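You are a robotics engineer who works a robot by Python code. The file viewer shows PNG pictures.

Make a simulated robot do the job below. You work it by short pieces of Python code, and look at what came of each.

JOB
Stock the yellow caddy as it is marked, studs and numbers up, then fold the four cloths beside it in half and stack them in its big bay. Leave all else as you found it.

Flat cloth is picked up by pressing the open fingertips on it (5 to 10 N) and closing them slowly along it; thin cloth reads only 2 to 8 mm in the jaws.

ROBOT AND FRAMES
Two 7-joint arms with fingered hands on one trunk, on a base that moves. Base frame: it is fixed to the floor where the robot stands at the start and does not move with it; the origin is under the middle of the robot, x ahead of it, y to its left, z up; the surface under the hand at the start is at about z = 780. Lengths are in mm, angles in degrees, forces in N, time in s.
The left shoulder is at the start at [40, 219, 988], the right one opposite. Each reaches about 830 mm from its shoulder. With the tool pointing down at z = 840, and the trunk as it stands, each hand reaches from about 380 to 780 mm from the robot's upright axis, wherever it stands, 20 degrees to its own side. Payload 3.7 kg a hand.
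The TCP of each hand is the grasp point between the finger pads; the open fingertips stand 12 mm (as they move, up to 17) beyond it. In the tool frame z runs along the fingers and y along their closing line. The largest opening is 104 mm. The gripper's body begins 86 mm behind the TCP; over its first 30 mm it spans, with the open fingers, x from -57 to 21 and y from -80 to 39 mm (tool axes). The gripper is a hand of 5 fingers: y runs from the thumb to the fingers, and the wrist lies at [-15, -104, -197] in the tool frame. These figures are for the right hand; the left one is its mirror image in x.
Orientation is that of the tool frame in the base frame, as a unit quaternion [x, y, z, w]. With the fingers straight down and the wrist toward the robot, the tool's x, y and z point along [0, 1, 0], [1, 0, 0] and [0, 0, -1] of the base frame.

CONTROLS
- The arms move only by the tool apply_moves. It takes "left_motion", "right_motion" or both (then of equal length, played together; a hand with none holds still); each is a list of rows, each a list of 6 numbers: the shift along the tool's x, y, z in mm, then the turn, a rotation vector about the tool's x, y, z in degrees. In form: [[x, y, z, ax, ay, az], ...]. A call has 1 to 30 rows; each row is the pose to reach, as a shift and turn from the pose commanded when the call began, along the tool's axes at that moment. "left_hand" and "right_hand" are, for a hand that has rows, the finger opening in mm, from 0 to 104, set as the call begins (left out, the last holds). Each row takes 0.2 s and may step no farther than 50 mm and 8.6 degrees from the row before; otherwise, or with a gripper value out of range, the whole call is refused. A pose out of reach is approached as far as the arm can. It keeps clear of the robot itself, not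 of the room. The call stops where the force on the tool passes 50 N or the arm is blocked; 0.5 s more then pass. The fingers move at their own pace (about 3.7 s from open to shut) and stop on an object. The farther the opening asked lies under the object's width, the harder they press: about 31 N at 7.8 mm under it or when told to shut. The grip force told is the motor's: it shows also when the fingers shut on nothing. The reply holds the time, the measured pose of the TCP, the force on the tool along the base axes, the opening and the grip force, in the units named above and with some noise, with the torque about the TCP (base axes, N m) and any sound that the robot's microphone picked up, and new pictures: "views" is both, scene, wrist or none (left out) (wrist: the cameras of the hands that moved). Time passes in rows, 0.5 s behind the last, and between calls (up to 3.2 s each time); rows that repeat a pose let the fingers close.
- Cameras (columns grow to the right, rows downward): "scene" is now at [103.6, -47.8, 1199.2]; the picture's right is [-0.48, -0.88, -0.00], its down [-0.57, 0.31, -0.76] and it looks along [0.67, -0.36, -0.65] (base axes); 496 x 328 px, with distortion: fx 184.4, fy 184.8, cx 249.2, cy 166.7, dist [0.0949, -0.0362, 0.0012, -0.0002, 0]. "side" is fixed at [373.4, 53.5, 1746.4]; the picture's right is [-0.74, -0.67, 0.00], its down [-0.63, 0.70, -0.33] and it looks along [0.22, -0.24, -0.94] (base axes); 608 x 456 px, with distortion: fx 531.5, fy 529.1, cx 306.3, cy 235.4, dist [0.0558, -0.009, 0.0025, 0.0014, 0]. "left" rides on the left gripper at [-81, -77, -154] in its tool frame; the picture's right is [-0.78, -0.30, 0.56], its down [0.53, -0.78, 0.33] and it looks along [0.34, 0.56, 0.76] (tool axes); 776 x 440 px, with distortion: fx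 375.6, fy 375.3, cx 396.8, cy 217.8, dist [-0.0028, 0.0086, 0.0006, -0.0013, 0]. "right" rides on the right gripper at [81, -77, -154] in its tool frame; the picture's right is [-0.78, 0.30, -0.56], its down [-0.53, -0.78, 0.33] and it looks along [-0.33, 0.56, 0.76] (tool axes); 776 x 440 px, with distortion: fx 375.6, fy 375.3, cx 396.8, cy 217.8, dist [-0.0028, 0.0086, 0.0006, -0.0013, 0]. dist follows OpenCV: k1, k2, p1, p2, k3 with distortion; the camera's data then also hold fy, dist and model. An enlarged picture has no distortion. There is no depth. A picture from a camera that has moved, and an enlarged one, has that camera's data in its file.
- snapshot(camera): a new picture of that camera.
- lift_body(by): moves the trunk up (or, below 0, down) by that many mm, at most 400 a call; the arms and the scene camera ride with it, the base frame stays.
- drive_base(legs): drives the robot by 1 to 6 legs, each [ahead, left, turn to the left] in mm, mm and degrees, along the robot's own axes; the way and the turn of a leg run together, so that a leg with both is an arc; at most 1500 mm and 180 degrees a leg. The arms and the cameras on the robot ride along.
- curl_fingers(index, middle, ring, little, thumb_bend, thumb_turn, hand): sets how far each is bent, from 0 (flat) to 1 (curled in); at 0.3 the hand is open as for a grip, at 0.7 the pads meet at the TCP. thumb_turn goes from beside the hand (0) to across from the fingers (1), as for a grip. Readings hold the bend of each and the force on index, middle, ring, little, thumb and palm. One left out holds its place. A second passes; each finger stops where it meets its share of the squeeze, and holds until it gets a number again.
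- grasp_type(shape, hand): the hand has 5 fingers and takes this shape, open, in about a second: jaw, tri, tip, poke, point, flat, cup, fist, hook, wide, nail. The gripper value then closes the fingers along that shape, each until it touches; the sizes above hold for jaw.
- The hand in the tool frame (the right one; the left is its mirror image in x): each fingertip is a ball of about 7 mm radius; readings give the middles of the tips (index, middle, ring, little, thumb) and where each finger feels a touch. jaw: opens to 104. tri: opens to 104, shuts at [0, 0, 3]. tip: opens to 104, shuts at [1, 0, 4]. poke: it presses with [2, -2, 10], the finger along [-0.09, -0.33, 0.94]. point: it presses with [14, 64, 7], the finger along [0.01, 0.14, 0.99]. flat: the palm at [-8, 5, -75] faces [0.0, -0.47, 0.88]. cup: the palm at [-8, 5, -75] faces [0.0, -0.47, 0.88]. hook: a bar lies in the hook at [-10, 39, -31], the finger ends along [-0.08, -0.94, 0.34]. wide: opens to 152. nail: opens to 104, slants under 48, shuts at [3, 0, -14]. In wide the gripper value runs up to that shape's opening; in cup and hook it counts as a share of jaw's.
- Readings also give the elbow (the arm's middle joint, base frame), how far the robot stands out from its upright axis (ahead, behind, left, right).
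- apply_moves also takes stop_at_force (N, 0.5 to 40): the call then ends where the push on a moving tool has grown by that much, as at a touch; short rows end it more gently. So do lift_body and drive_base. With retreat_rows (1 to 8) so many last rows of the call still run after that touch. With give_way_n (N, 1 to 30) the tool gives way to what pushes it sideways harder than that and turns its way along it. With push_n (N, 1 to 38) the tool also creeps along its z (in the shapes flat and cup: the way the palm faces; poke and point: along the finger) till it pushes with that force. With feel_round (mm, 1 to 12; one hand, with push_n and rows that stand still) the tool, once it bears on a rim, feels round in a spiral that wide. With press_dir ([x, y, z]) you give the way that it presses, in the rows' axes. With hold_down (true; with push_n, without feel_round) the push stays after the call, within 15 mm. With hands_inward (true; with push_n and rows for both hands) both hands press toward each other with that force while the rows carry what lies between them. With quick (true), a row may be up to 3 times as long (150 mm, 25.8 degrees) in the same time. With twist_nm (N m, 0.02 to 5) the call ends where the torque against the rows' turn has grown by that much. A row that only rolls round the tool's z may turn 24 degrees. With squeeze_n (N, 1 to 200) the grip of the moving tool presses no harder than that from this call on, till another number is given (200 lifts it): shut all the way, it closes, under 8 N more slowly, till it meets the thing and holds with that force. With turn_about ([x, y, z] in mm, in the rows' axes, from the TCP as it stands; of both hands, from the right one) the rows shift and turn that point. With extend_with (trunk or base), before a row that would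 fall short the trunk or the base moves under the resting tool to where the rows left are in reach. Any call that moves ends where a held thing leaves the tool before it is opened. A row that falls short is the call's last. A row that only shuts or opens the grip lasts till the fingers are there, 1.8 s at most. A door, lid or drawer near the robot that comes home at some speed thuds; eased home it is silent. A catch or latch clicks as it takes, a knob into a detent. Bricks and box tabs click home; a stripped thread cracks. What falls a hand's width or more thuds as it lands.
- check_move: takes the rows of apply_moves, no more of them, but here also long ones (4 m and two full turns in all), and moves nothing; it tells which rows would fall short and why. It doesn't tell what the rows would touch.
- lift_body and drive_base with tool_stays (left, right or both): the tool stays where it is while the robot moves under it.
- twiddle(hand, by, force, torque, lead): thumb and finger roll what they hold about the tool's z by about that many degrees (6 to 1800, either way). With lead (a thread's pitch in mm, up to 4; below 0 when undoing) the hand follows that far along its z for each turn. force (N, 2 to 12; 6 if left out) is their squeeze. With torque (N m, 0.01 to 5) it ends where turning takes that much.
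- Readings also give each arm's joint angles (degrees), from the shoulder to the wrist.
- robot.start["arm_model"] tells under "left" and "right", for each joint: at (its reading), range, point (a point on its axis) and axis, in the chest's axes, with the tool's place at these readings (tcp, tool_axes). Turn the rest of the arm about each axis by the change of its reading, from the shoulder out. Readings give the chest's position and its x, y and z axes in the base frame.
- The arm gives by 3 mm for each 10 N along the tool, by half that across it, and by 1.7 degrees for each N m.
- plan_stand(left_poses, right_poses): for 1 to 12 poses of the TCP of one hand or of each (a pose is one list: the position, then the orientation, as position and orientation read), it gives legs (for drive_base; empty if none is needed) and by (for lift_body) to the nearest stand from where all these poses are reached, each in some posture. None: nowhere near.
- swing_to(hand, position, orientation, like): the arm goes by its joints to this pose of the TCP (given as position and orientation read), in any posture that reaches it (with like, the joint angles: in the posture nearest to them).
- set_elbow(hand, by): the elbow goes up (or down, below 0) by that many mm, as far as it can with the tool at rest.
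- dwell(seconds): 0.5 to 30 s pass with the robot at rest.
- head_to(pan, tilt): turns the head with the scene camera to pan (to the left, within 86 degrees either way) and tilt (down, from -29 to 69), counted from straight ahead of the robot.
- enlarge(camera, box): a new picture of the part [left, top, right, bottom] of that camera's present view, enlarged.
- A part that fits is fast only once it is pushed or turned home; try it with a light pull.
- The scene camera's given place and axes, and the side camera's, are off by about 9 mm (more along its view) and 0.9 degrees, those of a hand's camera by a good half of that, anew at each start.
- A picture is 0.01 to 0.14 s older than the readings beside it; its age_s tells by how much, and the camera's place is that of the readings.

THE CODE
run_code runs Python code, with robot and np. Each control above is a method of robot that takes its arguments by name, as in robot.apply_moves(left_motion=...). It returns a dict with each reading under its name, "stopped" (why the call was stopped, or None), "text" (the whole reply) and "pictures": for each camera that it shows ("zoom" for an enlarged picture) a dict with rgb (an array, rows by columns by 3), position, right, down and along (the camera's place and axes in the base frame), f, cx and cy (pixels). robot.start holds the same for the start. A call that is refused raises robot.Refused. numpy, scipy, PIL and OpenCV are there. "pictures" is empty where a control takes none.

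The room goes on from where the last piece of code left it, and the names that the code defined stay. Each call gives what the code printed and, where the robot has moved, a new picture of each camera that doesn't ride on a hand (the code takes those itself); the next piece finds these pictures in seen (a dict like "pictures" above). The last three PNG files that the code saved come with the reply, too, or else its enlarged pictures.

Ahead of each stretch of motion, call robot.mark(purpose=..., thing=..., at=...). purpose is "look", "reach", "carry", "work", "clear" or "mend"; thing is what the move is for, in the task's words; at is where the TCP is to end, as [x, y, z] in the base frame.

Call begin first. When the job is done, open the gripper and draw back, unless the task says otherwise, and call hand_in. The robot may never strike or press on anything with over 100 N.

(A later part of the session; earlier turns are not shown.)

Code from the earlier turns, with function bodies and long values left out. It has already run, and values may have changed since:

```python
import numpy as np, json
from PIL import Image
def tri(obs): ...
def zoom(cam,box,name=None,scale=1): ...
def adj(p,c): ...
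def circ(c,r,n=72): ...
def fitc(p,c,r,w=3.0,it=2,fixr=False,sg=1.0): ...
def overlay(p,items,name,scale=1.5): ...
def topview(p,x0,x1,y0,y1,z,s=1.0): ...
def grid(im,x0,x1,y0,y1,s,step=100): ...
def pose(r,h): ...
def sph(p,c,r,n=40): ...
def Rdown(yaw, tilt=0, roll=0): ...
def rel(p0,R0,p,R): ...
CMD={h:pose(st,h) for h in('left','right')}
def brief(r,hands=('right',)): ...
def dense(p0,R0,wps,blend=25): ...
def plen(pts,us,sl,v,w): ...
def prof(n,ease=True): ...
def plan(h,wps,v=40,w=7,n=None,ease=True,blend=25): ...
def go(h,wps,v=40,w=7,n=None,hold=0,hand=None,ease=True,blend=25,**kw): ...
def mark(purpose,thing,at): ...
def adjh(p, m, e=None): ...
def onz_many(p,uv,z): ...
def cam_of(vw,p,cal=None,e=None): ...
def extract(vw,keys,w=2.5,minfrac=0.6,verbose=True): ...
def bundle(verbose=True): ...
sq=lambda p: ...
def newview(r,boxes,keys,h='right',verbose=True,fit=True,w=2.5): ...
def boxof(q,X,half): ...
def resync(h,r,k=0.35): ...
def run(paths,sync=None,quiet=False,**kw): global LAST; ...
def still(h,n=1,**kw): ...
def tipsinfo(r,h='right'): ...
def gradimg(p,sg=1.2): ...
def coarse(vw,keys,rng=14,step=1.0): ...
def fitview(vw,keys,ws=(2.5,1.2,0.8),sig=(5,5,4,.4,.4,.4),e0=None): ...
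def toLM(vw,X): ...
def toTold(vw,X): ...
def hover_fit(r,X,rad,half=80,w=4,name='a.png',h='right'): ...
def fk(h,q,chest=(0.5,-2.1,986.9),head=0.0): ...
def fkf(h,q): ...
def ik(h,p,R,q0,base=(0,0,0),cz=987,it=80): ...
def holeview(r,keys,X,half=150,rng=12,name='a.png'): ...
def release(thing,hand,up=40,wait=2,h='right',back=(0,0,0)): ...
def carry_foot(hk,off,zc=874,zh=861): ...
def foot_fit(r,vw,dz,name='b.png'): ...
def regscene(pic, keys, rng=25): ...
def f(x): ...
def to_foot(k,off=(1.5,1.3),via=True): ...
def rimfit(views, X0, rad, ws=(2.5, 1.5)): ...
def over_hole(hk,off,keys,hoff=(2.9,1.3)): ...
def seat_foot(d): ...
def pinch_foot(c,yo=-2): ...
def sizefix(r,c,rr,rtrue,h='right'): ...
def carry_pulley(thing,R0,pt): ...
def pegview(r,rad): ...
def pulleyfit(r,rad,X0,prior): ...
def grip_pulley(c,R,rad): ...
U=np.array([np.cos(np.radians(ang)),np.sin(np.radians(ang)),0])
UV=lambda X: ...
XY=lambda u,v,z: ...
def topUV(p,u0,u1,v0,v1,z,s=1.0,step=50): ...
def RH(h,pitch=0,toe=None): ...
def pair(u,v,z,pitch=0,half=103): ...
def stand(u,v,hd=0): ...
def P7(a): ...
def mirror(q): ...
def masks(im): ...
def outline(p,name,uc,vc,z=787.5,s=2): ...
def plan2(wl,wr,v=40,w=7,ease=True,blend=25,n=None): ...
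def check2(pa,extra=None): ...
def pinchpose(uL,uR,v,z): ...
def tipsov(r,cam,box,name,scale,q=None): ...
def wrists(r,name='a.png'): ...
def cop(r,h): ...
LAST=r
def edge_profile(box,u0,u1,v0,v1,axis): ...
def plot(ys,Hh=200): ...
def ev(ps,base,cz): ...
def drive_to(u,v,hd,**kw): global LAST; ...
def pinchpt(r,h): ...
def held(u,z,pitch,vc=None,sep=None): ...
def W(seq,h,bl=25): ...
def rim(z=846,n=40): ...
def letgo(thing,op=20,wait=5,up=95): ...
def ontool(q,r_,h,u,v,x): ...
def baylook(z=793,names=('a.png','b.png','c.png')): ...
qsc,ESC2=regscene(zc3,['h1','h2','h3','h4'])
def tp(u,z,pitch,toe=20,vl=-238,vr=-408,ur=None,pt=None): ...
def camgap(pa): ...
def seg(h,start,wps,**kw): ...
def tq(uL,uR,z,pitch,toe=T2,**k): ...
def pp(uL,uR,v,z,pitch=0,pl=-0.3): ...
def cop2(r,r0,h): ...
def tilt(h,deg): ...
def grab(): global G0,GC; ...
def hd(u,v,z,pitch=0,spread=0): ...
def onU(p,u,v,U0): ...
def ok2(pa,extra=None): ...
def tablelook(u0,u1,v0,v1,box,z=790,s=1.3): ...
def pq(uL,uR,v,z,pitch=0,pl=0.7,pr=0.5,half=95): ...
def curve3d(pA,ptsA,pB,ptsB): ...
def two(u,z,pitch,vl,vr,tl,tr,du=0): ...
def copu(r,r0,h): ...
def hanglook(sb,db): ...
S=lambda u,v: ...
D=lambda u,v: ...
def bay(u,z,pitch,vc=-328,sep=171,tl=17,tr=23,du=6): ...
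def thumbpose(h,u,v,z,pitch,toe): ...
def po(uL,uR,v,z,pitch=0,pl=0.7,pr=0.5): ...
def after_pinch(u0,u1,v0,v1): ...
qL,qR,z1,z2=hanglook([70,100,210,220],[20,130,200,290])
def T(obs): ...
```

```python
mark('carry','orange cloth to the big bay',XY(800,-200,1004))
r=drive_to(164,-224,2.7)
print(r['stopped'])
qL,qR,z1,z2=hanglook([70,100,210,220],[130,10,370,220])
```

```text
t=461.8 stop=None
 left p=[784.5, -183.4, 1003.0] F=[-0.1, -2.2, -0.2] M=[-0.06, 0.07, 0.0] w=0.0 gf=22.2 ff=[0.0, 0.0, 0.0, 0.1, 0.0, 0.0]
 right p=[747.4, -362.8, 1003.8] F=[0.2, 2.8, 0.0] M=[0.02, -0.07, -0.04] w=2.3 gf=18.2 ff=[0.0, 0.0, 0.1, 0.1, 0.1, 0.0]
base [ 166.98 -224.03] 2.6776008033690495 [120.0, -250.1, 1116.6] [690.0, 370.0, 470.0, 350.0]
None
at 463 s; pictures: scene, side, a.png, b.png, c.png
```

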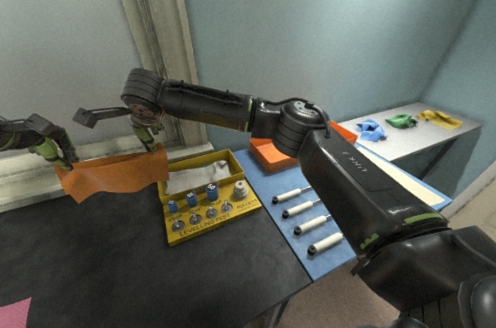

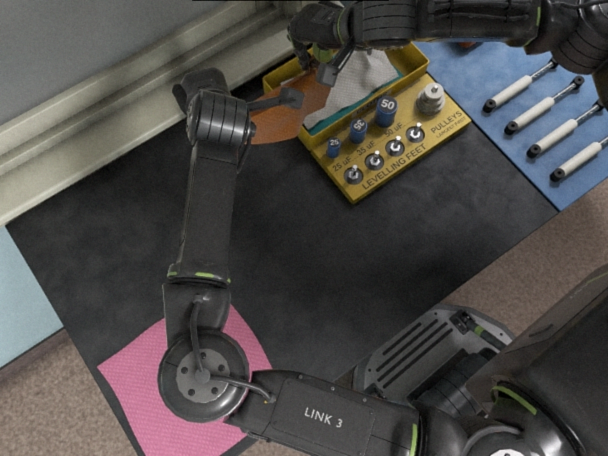

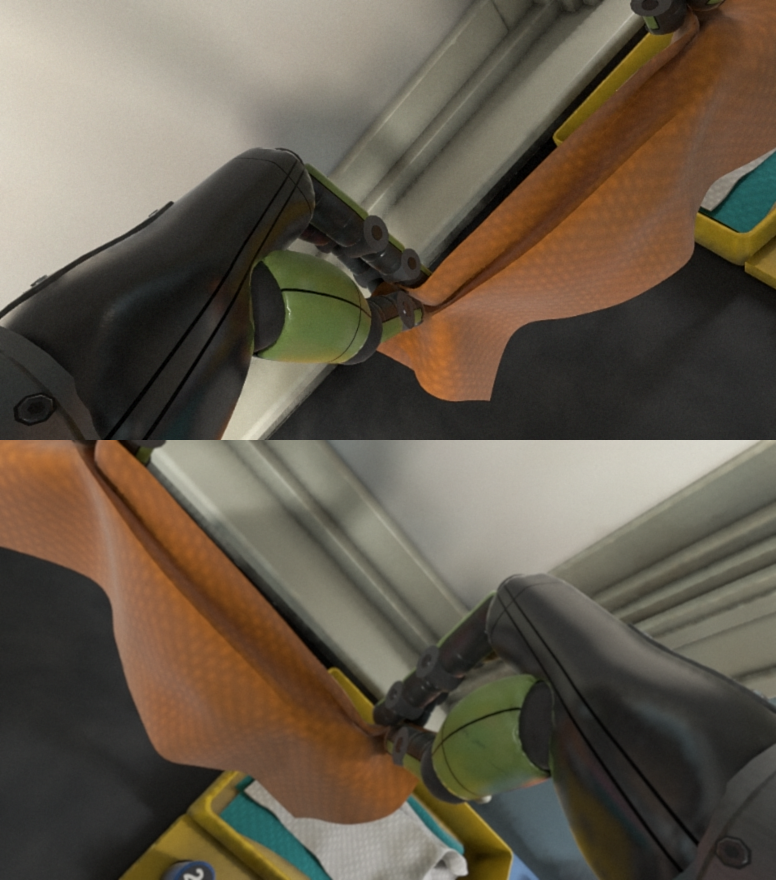

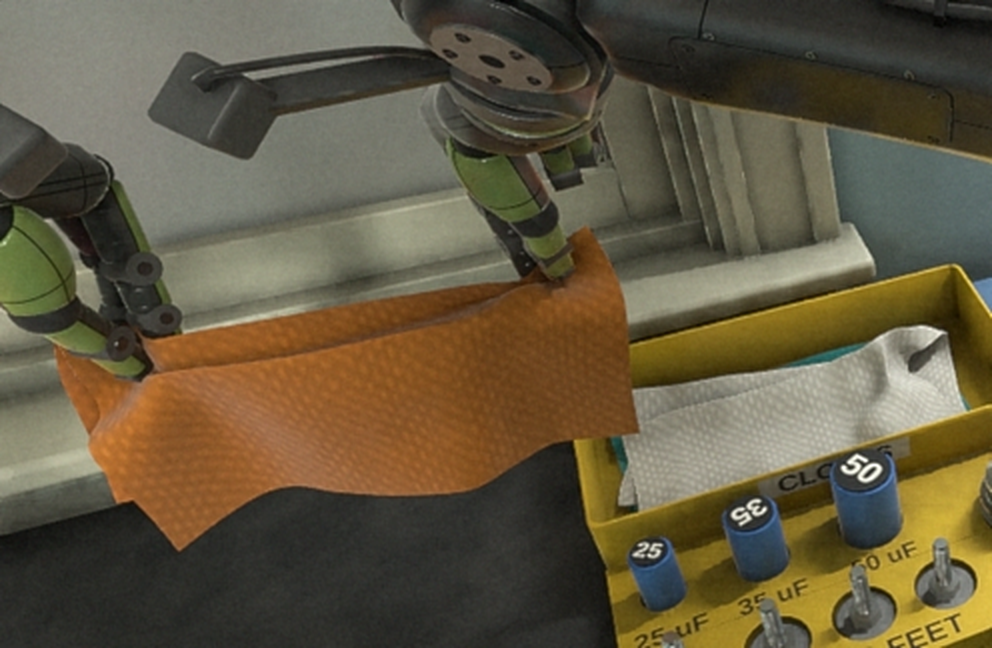

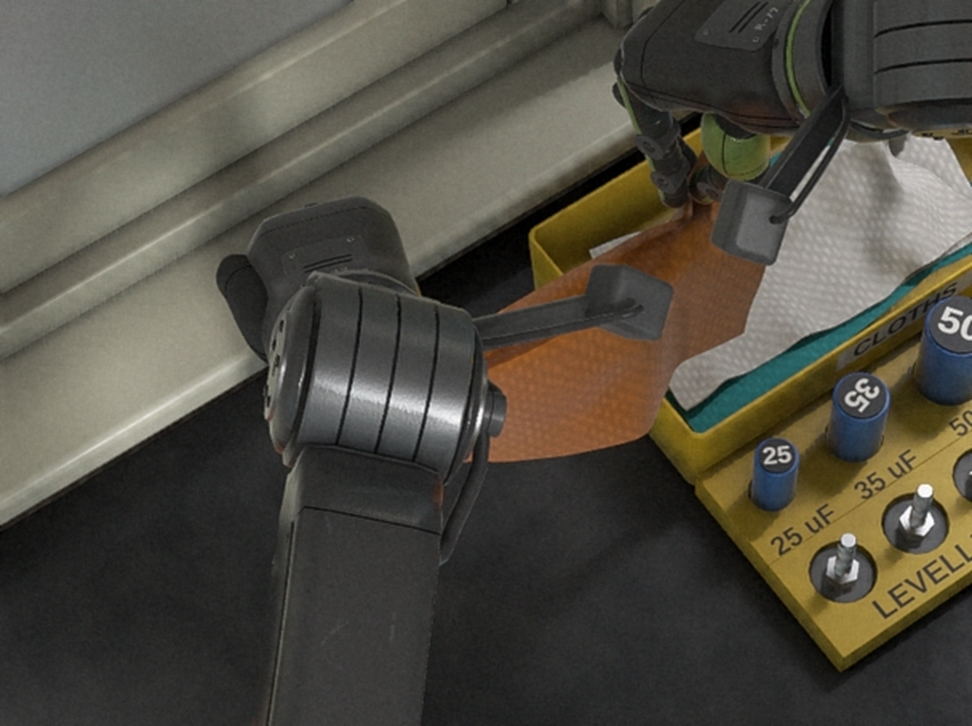

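```python
def bo(u,z,pitch,vc=-330,sep=178,du=0): return bay(u,z,pitch,vc=vc,sep=sep,tl=16,tr=17,du=du)
wp=[bo(816,1004,10,vc=-310),bo(819,975,11),bo(819,940,12)]
pa=plan2([w['left'] for w in wp],[w['right'] for w in wp],v=30)
ok2(pa,bo(889,830,21)); camgap({h:pa[h][::3] for h in pa}); print(len(pa['left']))
mark('carry','orange cloth into the big bay',wp[-1]['right'][0])
r=run(pa)
qL,qR,zsd=baylook(815)
z1=adj(zoom('scene',[135,130,275,250],'d.png',2.0),ESC2)
```

```text
[(62, 158, 157), (63, 158, 158), (64, 159, 159), (64, 159, 159)]
11
t=465.5 stop=None
 left p=[751.3, -402.3, 939.7] F=[0.0, -2.0, 0.1] M=[0.01, 0.06, 0.04] w=0.0 gf=21.9 ff=[0.1, 0.1, 0.0, 0.1, 0.0, 0.1]
 right p=[715.2, -580.3, 939.3] F=[-0.1, 1.7, 0.7] M=[0.02, -0.01, -0.03] w=2.3 gf=18.3 ff=[0.1, 0.1, 0.1, 0.0, 0.0, 0.0]
 left joints allow a turn about the tool's z of: [20.0, -70.0] | right joints allow a turn about the tool's z of: [130.0, -90.0]
at 467 s; pictures: scene, side, a.png, c.png, d.png
```

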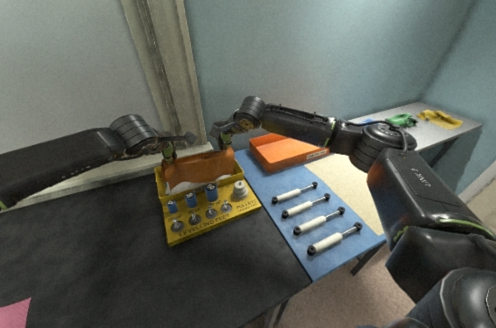

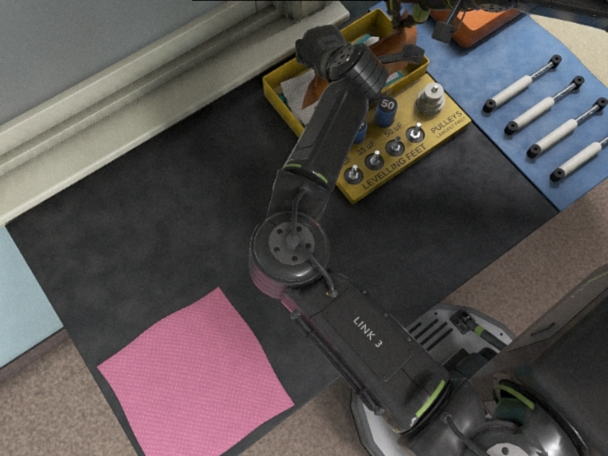

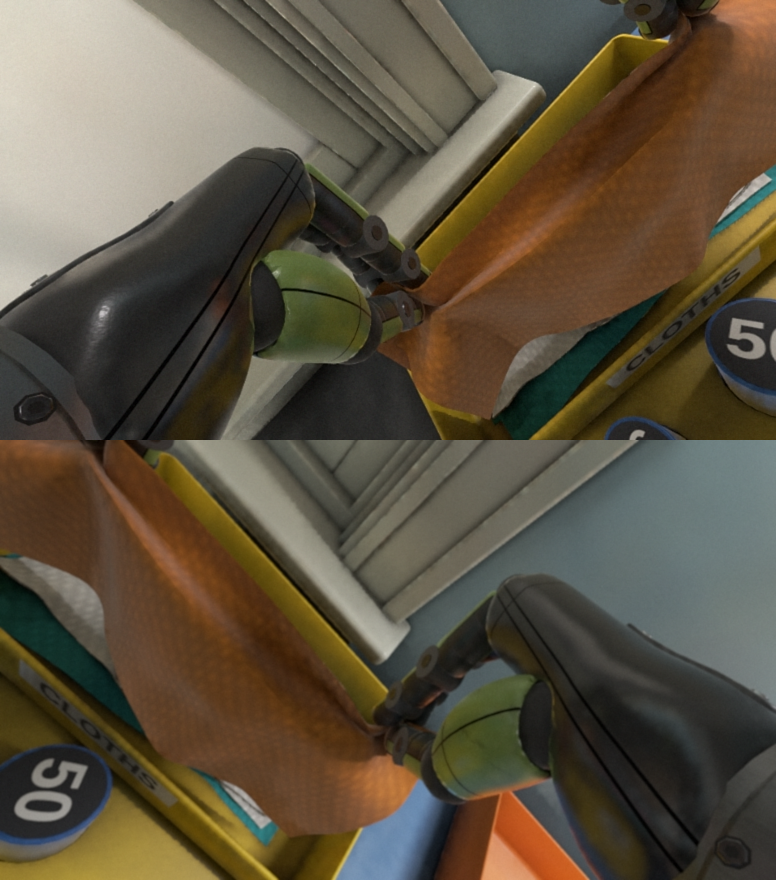

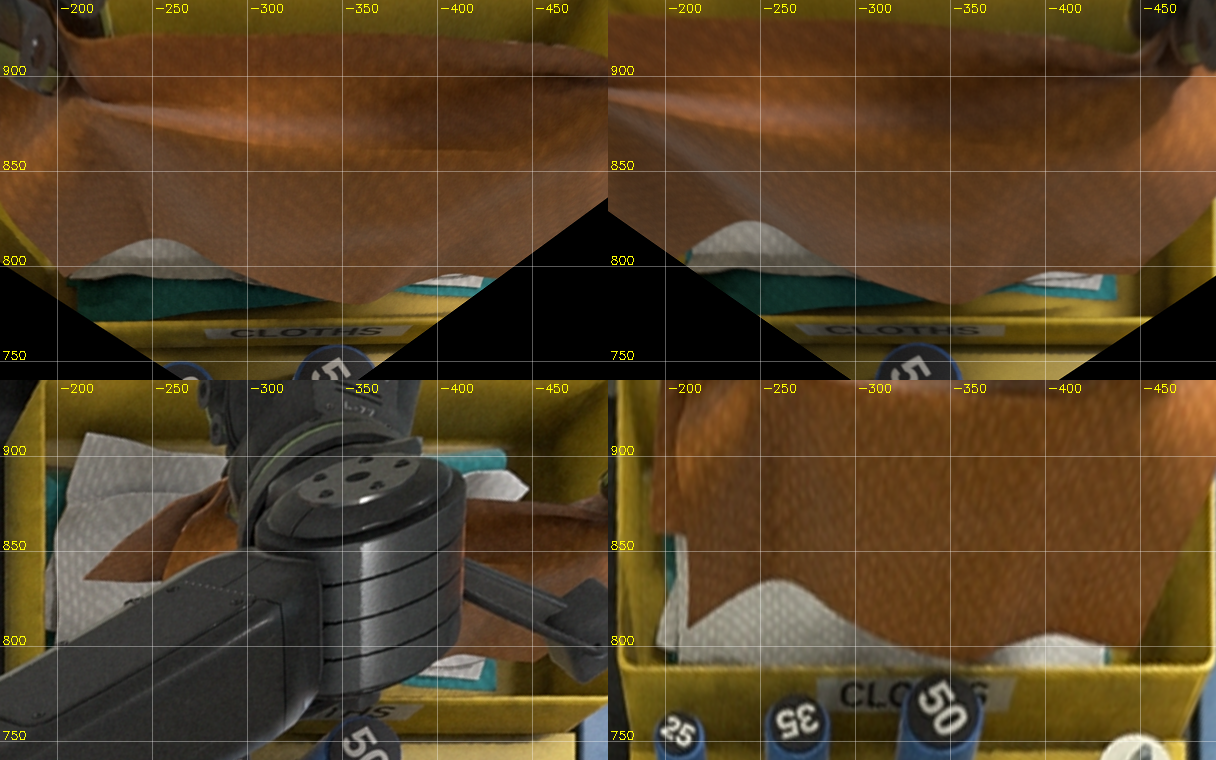

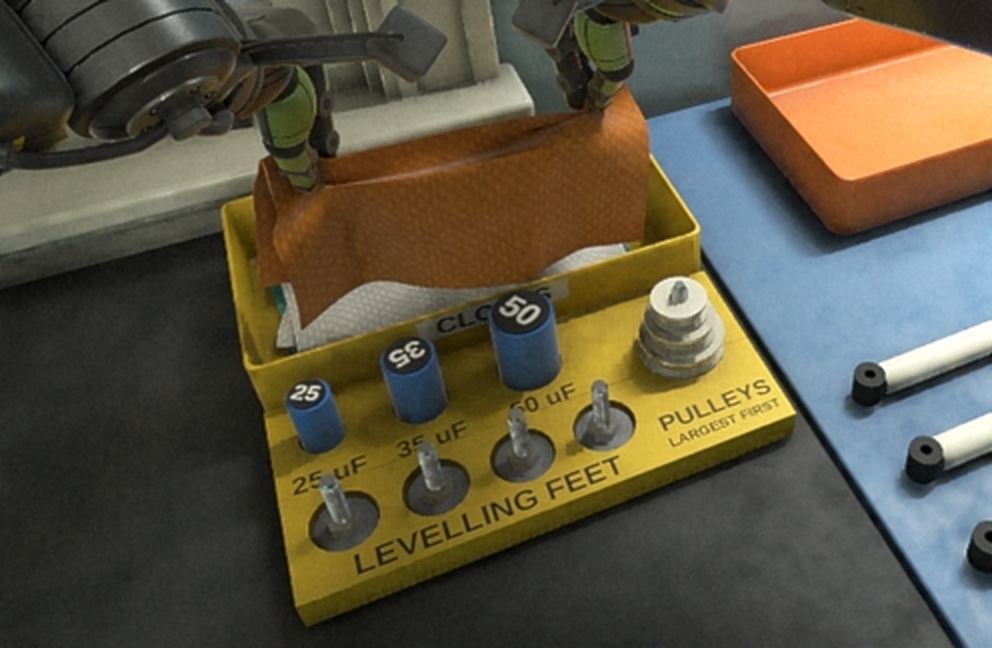

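```python
wp=[bo(822,922,12,vc=-328),bo(808,906,12,vc=-328),bo(792,892,12,vc=-328)]
pa=plan2([w['left'] for w in wp],[w['right'] for w in wp],v=12,blend=8)
ok2(pa); print(len(pa['left']))
mark('work','lay the orange cloth on the stack',wp[-1]['right'][0])
r=run(pa)
qL,qR,zsd=baylook(805)
z1=adj(zoom('scene',[145,130,255,215],'d.png',2.0),ESC2)
zsd=sq(zoom('side',[250,20,440,170],'b.png',1.6))
```

```text
7
t=468.3 stop=None
 left p=[726.1, -390.6, 891.5] F=[-0.1, -2.4, -0.4] M=[-0.02, 0.03, 0.04] w=0.0 gf=22.2 ff=[0.0, 0.0, 0.1, 0.0, 0.0, 0.0]
 right p=[689.7, -569.7, 892.1] F=[0.1, 2.1, 0.6] M=[0.03, 0.0, -0.02] w=2.3 gf=18.6 ff=[0.1, 0.0, 0.0, 0.1, 0.0, 0.0]
 left joints allow a turn about the tool's z of: [30.0, -80.0] | right joints allow a turn about the tool's z of: [150.0, -110.0]
at 469 s; pictures: scene, side, c.png, d.png, b.png
```

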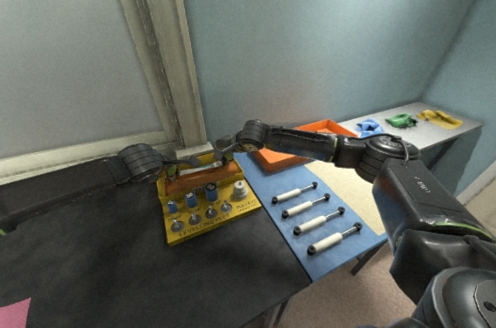

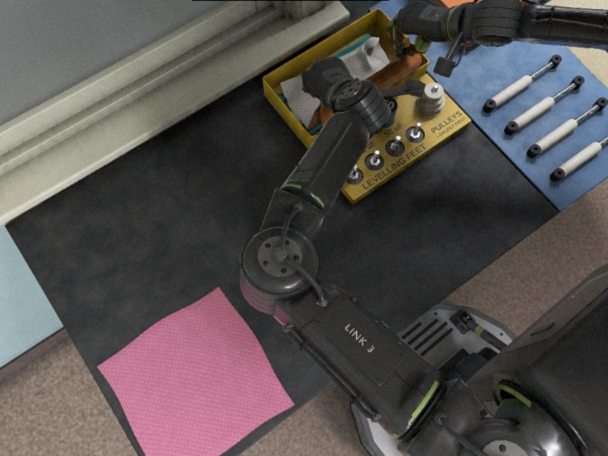

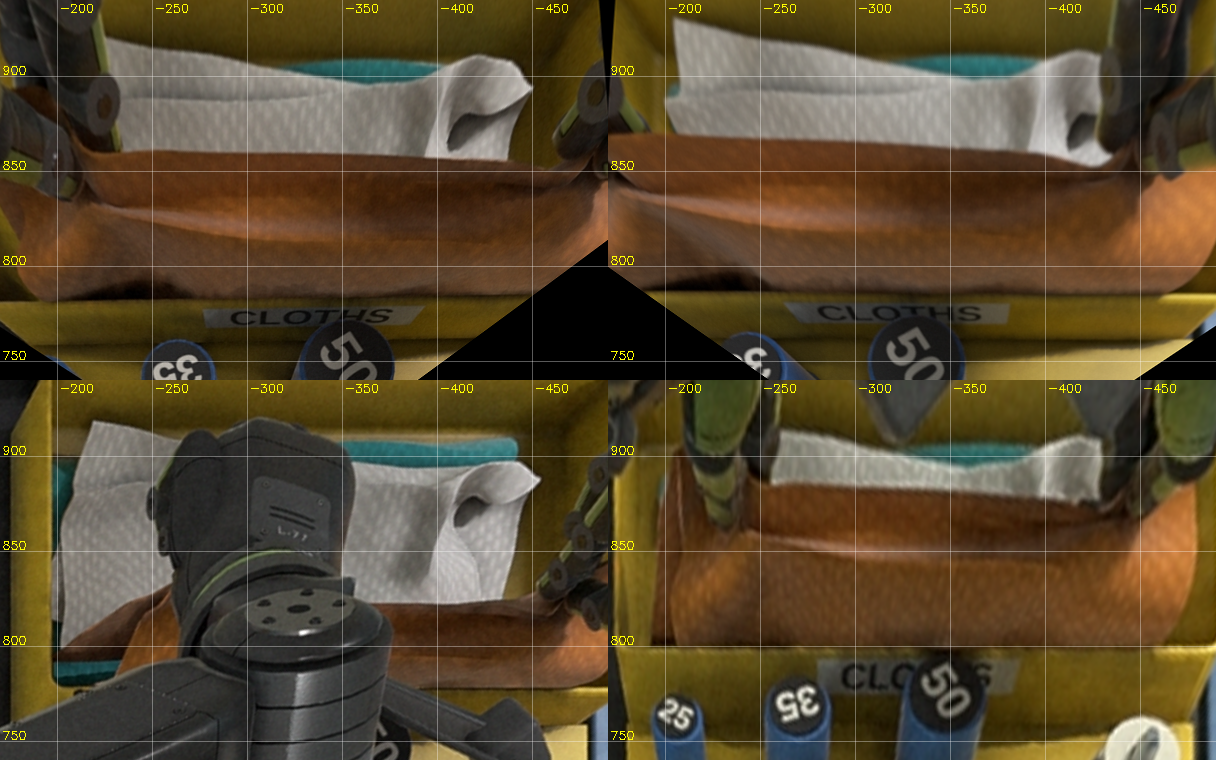

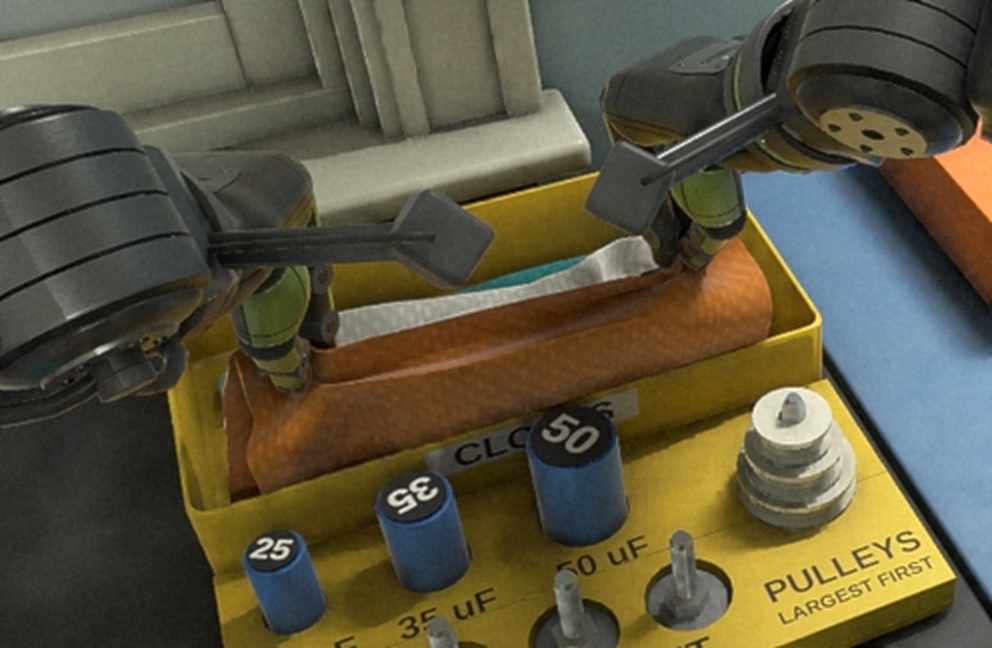

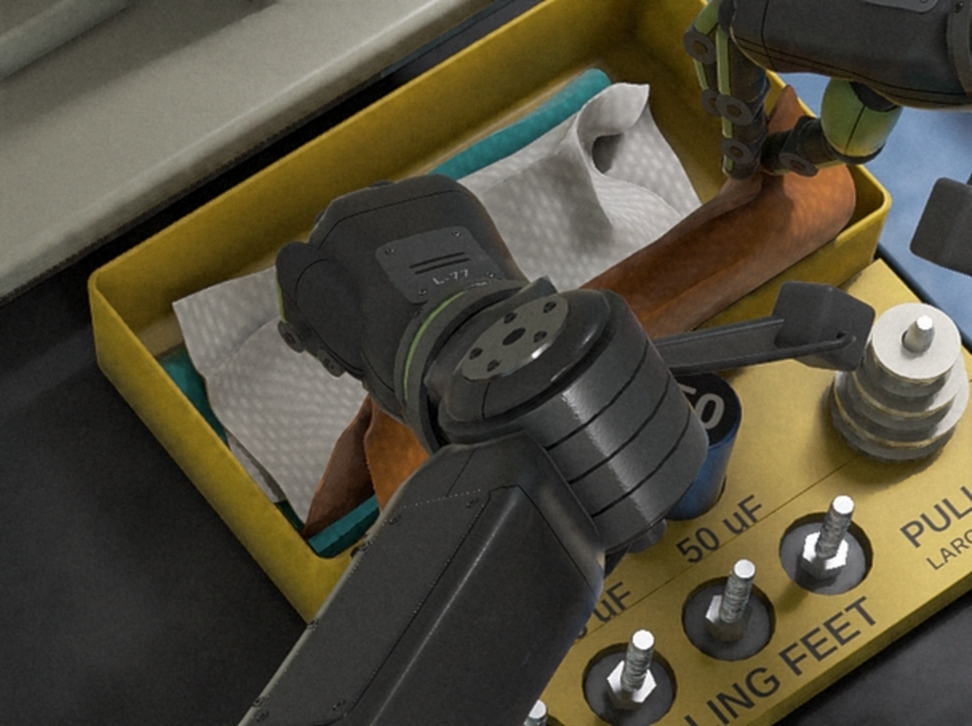

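```python
wp=[bo(808,886,14,vc=-327),bo(848,865,17,vc=-326),bo(880,834,20,vc=-326)]
pa=plan2([w['left'] for w in wp],[w['right'] for w in wp],v=20,blend=12)
ok2(pa); print(len(pa['left']))
mark('work','lay the orange cloth on the stack',wp[-1]['right'][0])
r=run(pa)
qL,qR,zsd=baylook(808)
z1=adj(zoom('scene',[145,130,255,215],'d.png',2.0),ESC2)
zsd=sq(zoom('side',[250,20,440,170],'b.png',1.6))
```

```text
8
t=470.9 stop=None
 left p=[813.4, -406.3, 834.9] F=[-0.1, -1.7, -0.2] M=[-0.05, 0.04, 0.0] w=0.0 gf=22.6 ff=[0.0, 0.0, 0.0, 0.1, 0.1, 0.0]
 right p=[777.1, -586.5, 833.9] F=[-0.3, 2.2, 1.0] M=[-0.02, 0.01, -0.06] w=2.0 gf=18.2 ff=[0.0, 0.0, 0.0, 0.0, 0.1, 0.1]
 left joints allow a turn about the tool's z of: [10.0, -50.0] | right joints allow a turn about the tool's z of: [110.0, -10.0]
at 471 s; pictures: scene, side, c.png, d.png, b.png
```

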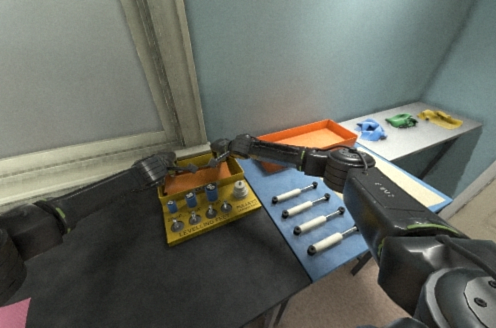

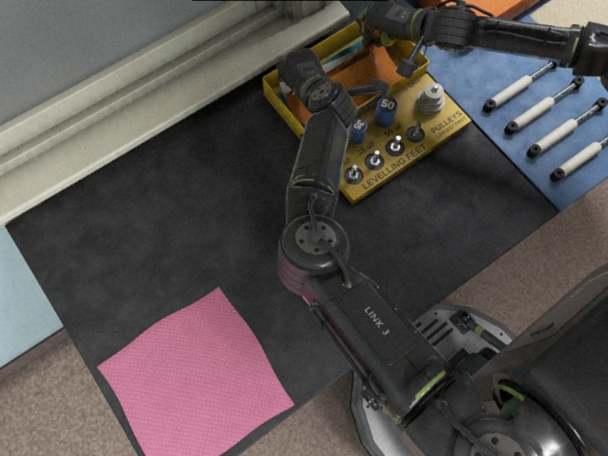

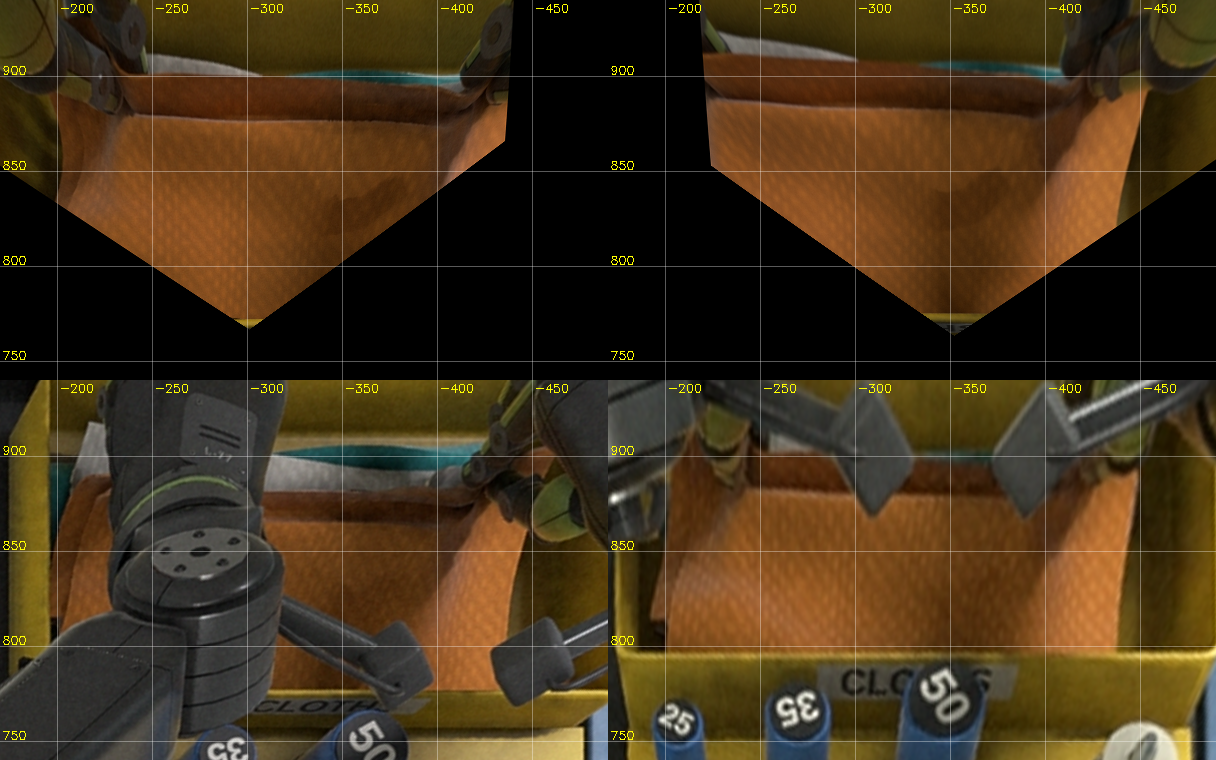

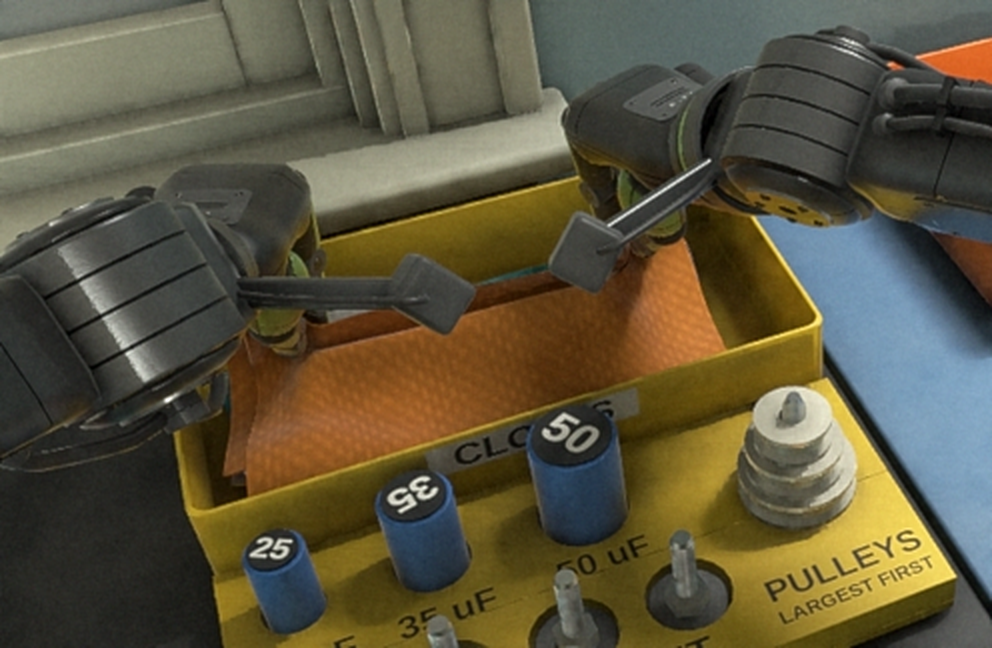

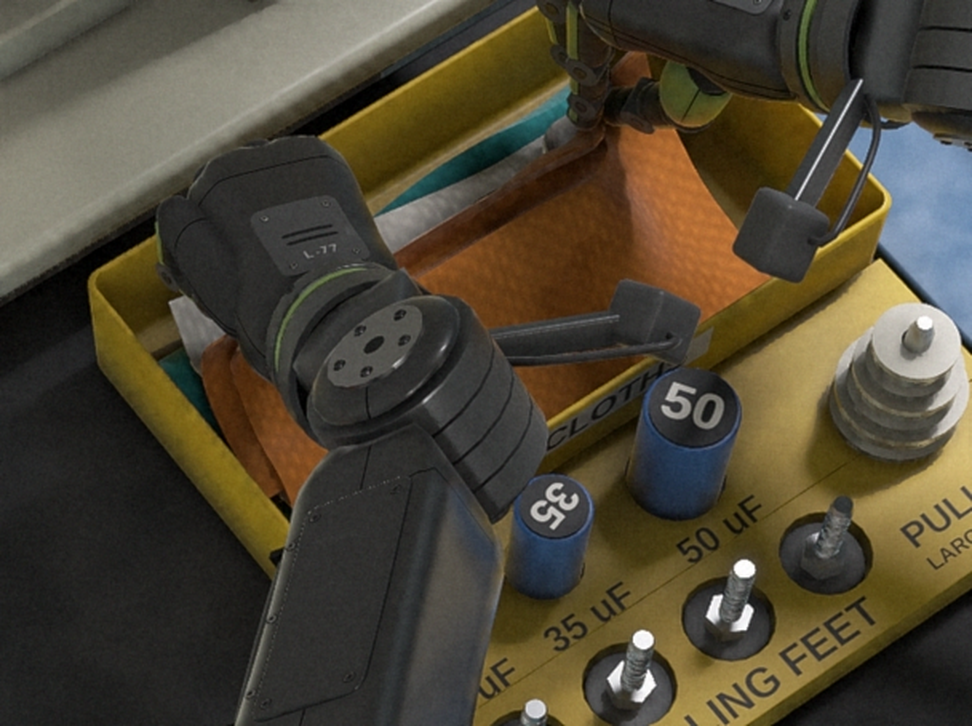

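```python
w1=bo(883,825,20,vc=-326,sep=175); w2=bo(881,825,20,vc=-326,sep=175)
pa={h:plan(h,[w1[h]],n=2,ease=False) for h in w1}
ok2(pa)
mark('work','lay the orange cloth on the stack',w1['right'][0])
r=run(pa,stop_at_force=5)
wp=[bo(878,850,19,vc=-326,sep=175),bo(868,874,17,vc=-326,sep=175),bo(845,885,14,vc=-326,sep=175)]
hold={h:[ (CMD[h][0]-3*U*(i+1)/5,CMD[h][1]) for i in range(5)] for h in CMD}
pa={h:hold[h]+seg(h,hold[h][-1],[w[h] for w in wp],n=7,blend=12) for h in CMD}
ok2(pa)
mark('clear','orange cloth',wp[-1]['right'][0])
r=run(pa,left_hand=18,right_hand=18)
qL,qR,zsd=baylook(808)
z1=adj(zoom('scene',[145,130,255,215],'d.png',2.0),ESC2)
Image.fromarray(np.vstack([qL['rgb'],qR['rgb']])).save('a.png')
```

```text
t=472.6 stop=None
 left p=[815.4, -406.5, 824.5] F=[0.1, -0.3, 0.0] M=[-0.03, 0.03, 0.0] w=0.0 gf=21.9 ff=[0.0, 0.0, 0.1, 0.0, 0.0, 0.1]
 right p=[780.9, -582.4, 825.9] F=[-0.3, 0.9, 0.3] M=[-0.06, -0.01, -0.06] w=2.3 gf=18.4 ff=[0.0, 0.0, 0.0, 0.1, 0.0, 0.0]
 left joints allow a turn about the tool's z of: [10.0, -50.0] | right joints allow a turn about the tool's z of: [100.0, -10.0]
t=476.0 stop=None
 left p=[777.7, -401.5, 885.8] F=[0.3, -0.1, -0.2] M=[-0.01, 0.02, -0.01] w=19.5 gf=0.1 ff=[0.0, 0.0, 0.1, 0.1, 0.0, 0.1]
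 right p=[742.8, -577.3, 884.4] F=[-0.4, 0.2, 0.0] M=[-0.02, -0.06, -0.03] w=20.1 gf=0.0 ff=[0.1, 0.0, 0.1, 0.0, 0.0, 0.0]
 left joints allow a turn about the tool's z of: [20.0, -60.0] | right joints allow a turn about the tool's z of: [120.0, -70.0]
at 476 s; pictures: scene, side, c.png, d.png, a.png
```

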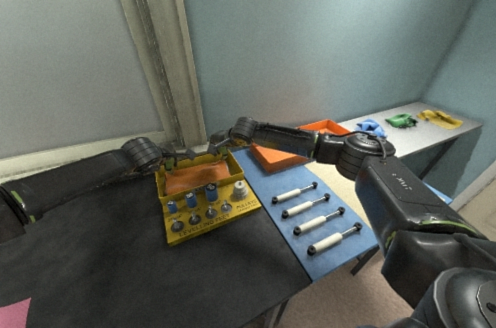

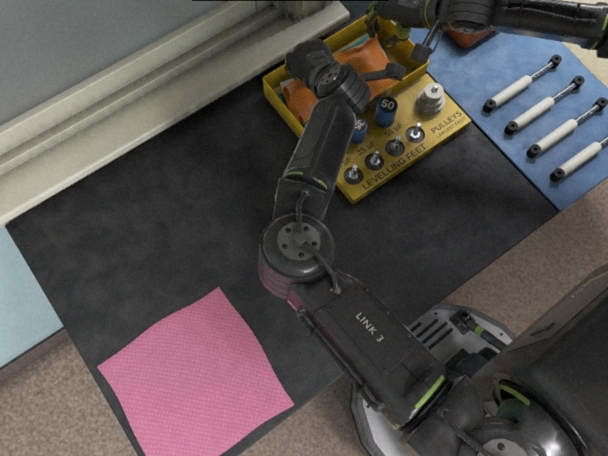

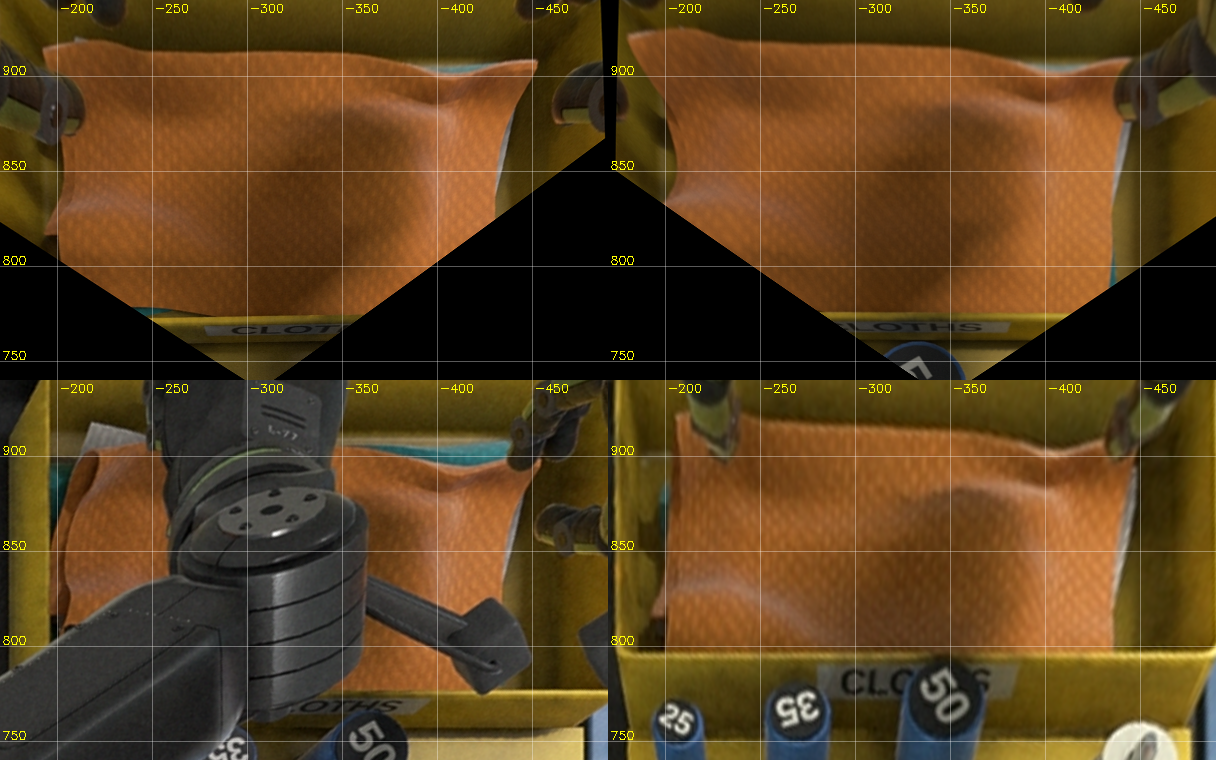

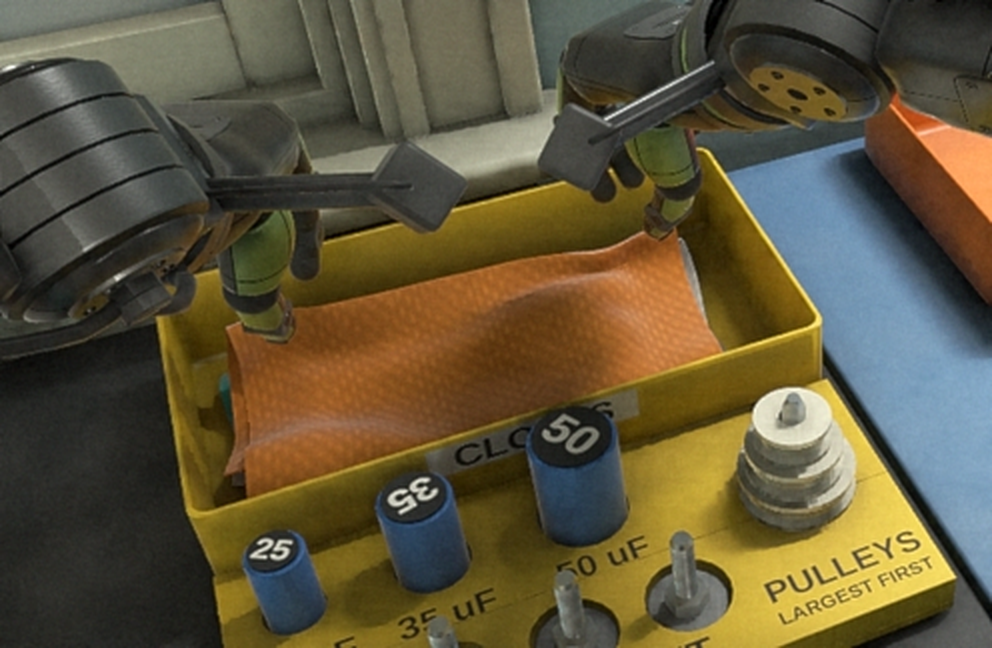

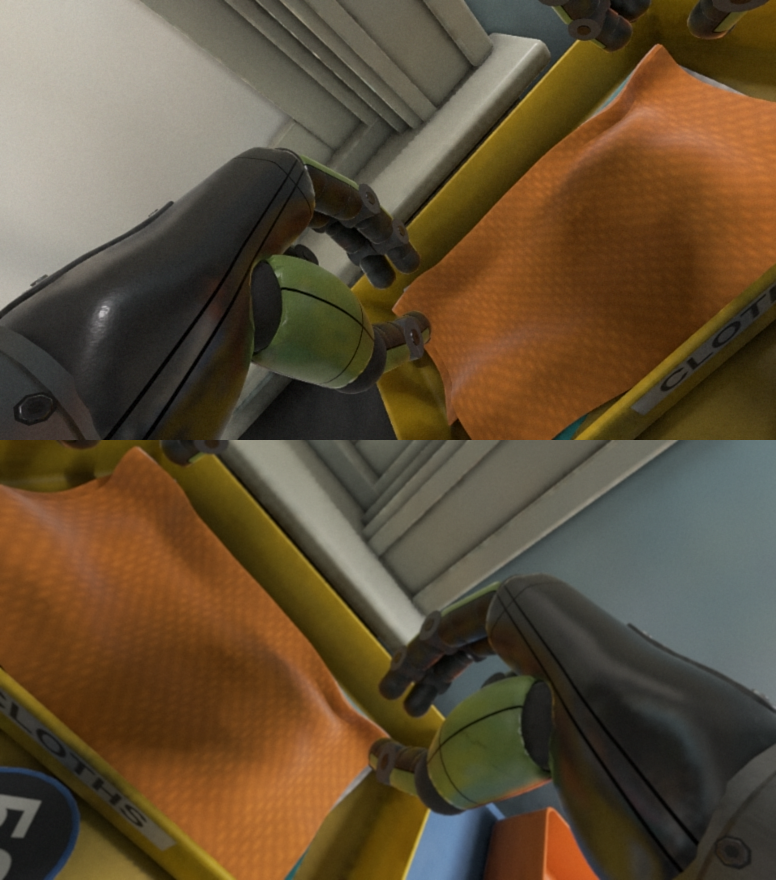

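```python
tp=lambda u,z,p=11:{'left':thumbpose('left',u,-247,z,p,20),'right':thumbpose('right',u,-407,z+2,p,20)}
wp=[tp(826,845),tp(824,819)]
pa=plan2([w['left'] for w in wp],[w['right'] for w in wp],v=25,blend=10)
ok2(pa,tp(850,808)); camgap(pa); print(len(pa['left']), [UV(wp[-1][h][0]).round() for h in pa])
mark('reach','top layer of the orange cloth',wp[-1]['right'][0])
r0_=r=run(pa,stop_at_force=4)
pa={h:[CMD[h]]*5 for h in CMD}
mark('work','even out the orange cloth',CMD['right'][0])
r=run(pa,push_n=2)
for h in CMD: cop2(r,r0_,h)
qL,qR,zsd=baylook(808)
z1=adj(zoom('scene',[145,130,255,215],'d.png',2.0),ESC2)
Image.fromarray(np.vstack([qL['rgb'],qR['rgb']])).save('a.png')
```

```text
[(57, 153, 152), (51, 147, 146), (46, 143, 140), (46, 143, 140), (46, 143, 140)]
5 [array([ 838., -247.,  824.]), array([ 840., -399.,  827.])]
t=479.0 stop=None
 left p=[769.2, -414.3, 822.9] F=[0.5, 0.3, -0.1] M=[-0.06, 0.05, -0.05] w=19.5 gf=0.0 ff=[0.0, 0.0, 0.1, 0.0, 0.0, 0.0]
 right p=[740.5, -563.9, 826.9] F=[-0.5, -0.1, 0.8] M=[0.0, 0.01, 0.0] w=20.1 gf=0.1 ff=[0.0, 0.0, 0.0, 0.0, 0.0, 0.0]
 left joints allow a turn about the tool's z of: [10.0, -60.0] | right joints allow a turn about the tool's z of: [110.0, -10.0]
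t=480.2 stop=None
 left p=[770.5, -414.3, 819.3] F=[0.4, -0.1, -0.1] M=[-0.01, 0.04, -0.01] w=19.5 gf=0.0 ff=[0.0, 0.1, 0.0, 0.0, 0.0, 0.0]
 right p=[741.1, -564.0, 824.8] F=[-0.4, 0.1, 0.8] M=[-0.02, 0.02, -0.01] w=20.1 gf=0.0 ff=[0.1, 0.0, 0.1, 0.0, 0.0, 0.0]
 left joints allow a turn about the tool's z of: [10.0, -60.0] | right joints allow a turn about the tool's z of: [110.0, -60.0]
code104:8: RuntimeWarning: divide by zero encountered in scalar divide
  print(h,'F',UV(F).round(1),'cop u,v',np.round([-(M@Vv+0.011*(F@U))/F[2]*1000,(M@U-0.011*(F@Vv))/F[2]*1000]),'tips',[UV(p+R.apply(r[h+'_fingertips'][i])).round(1).tolist() for i in(0,1,4)])
left F [-0.  -0.4  0. ] cop u,v [-inf  inf] tips [[851.5, -259.7, 817.9], [857.4, -244.3, 819.1], [824.5, -240.9, 812.6]]
right F [0.1 0.2 0. ] cop u,v [-inf -inf] tips [[853.8, -386.6, 823.3], [860.6, -402.3, 824.6], [825.7, -405.5, 819.0]]
at 480 s; pictures: scene, side, c.png, d.png, a.png
```

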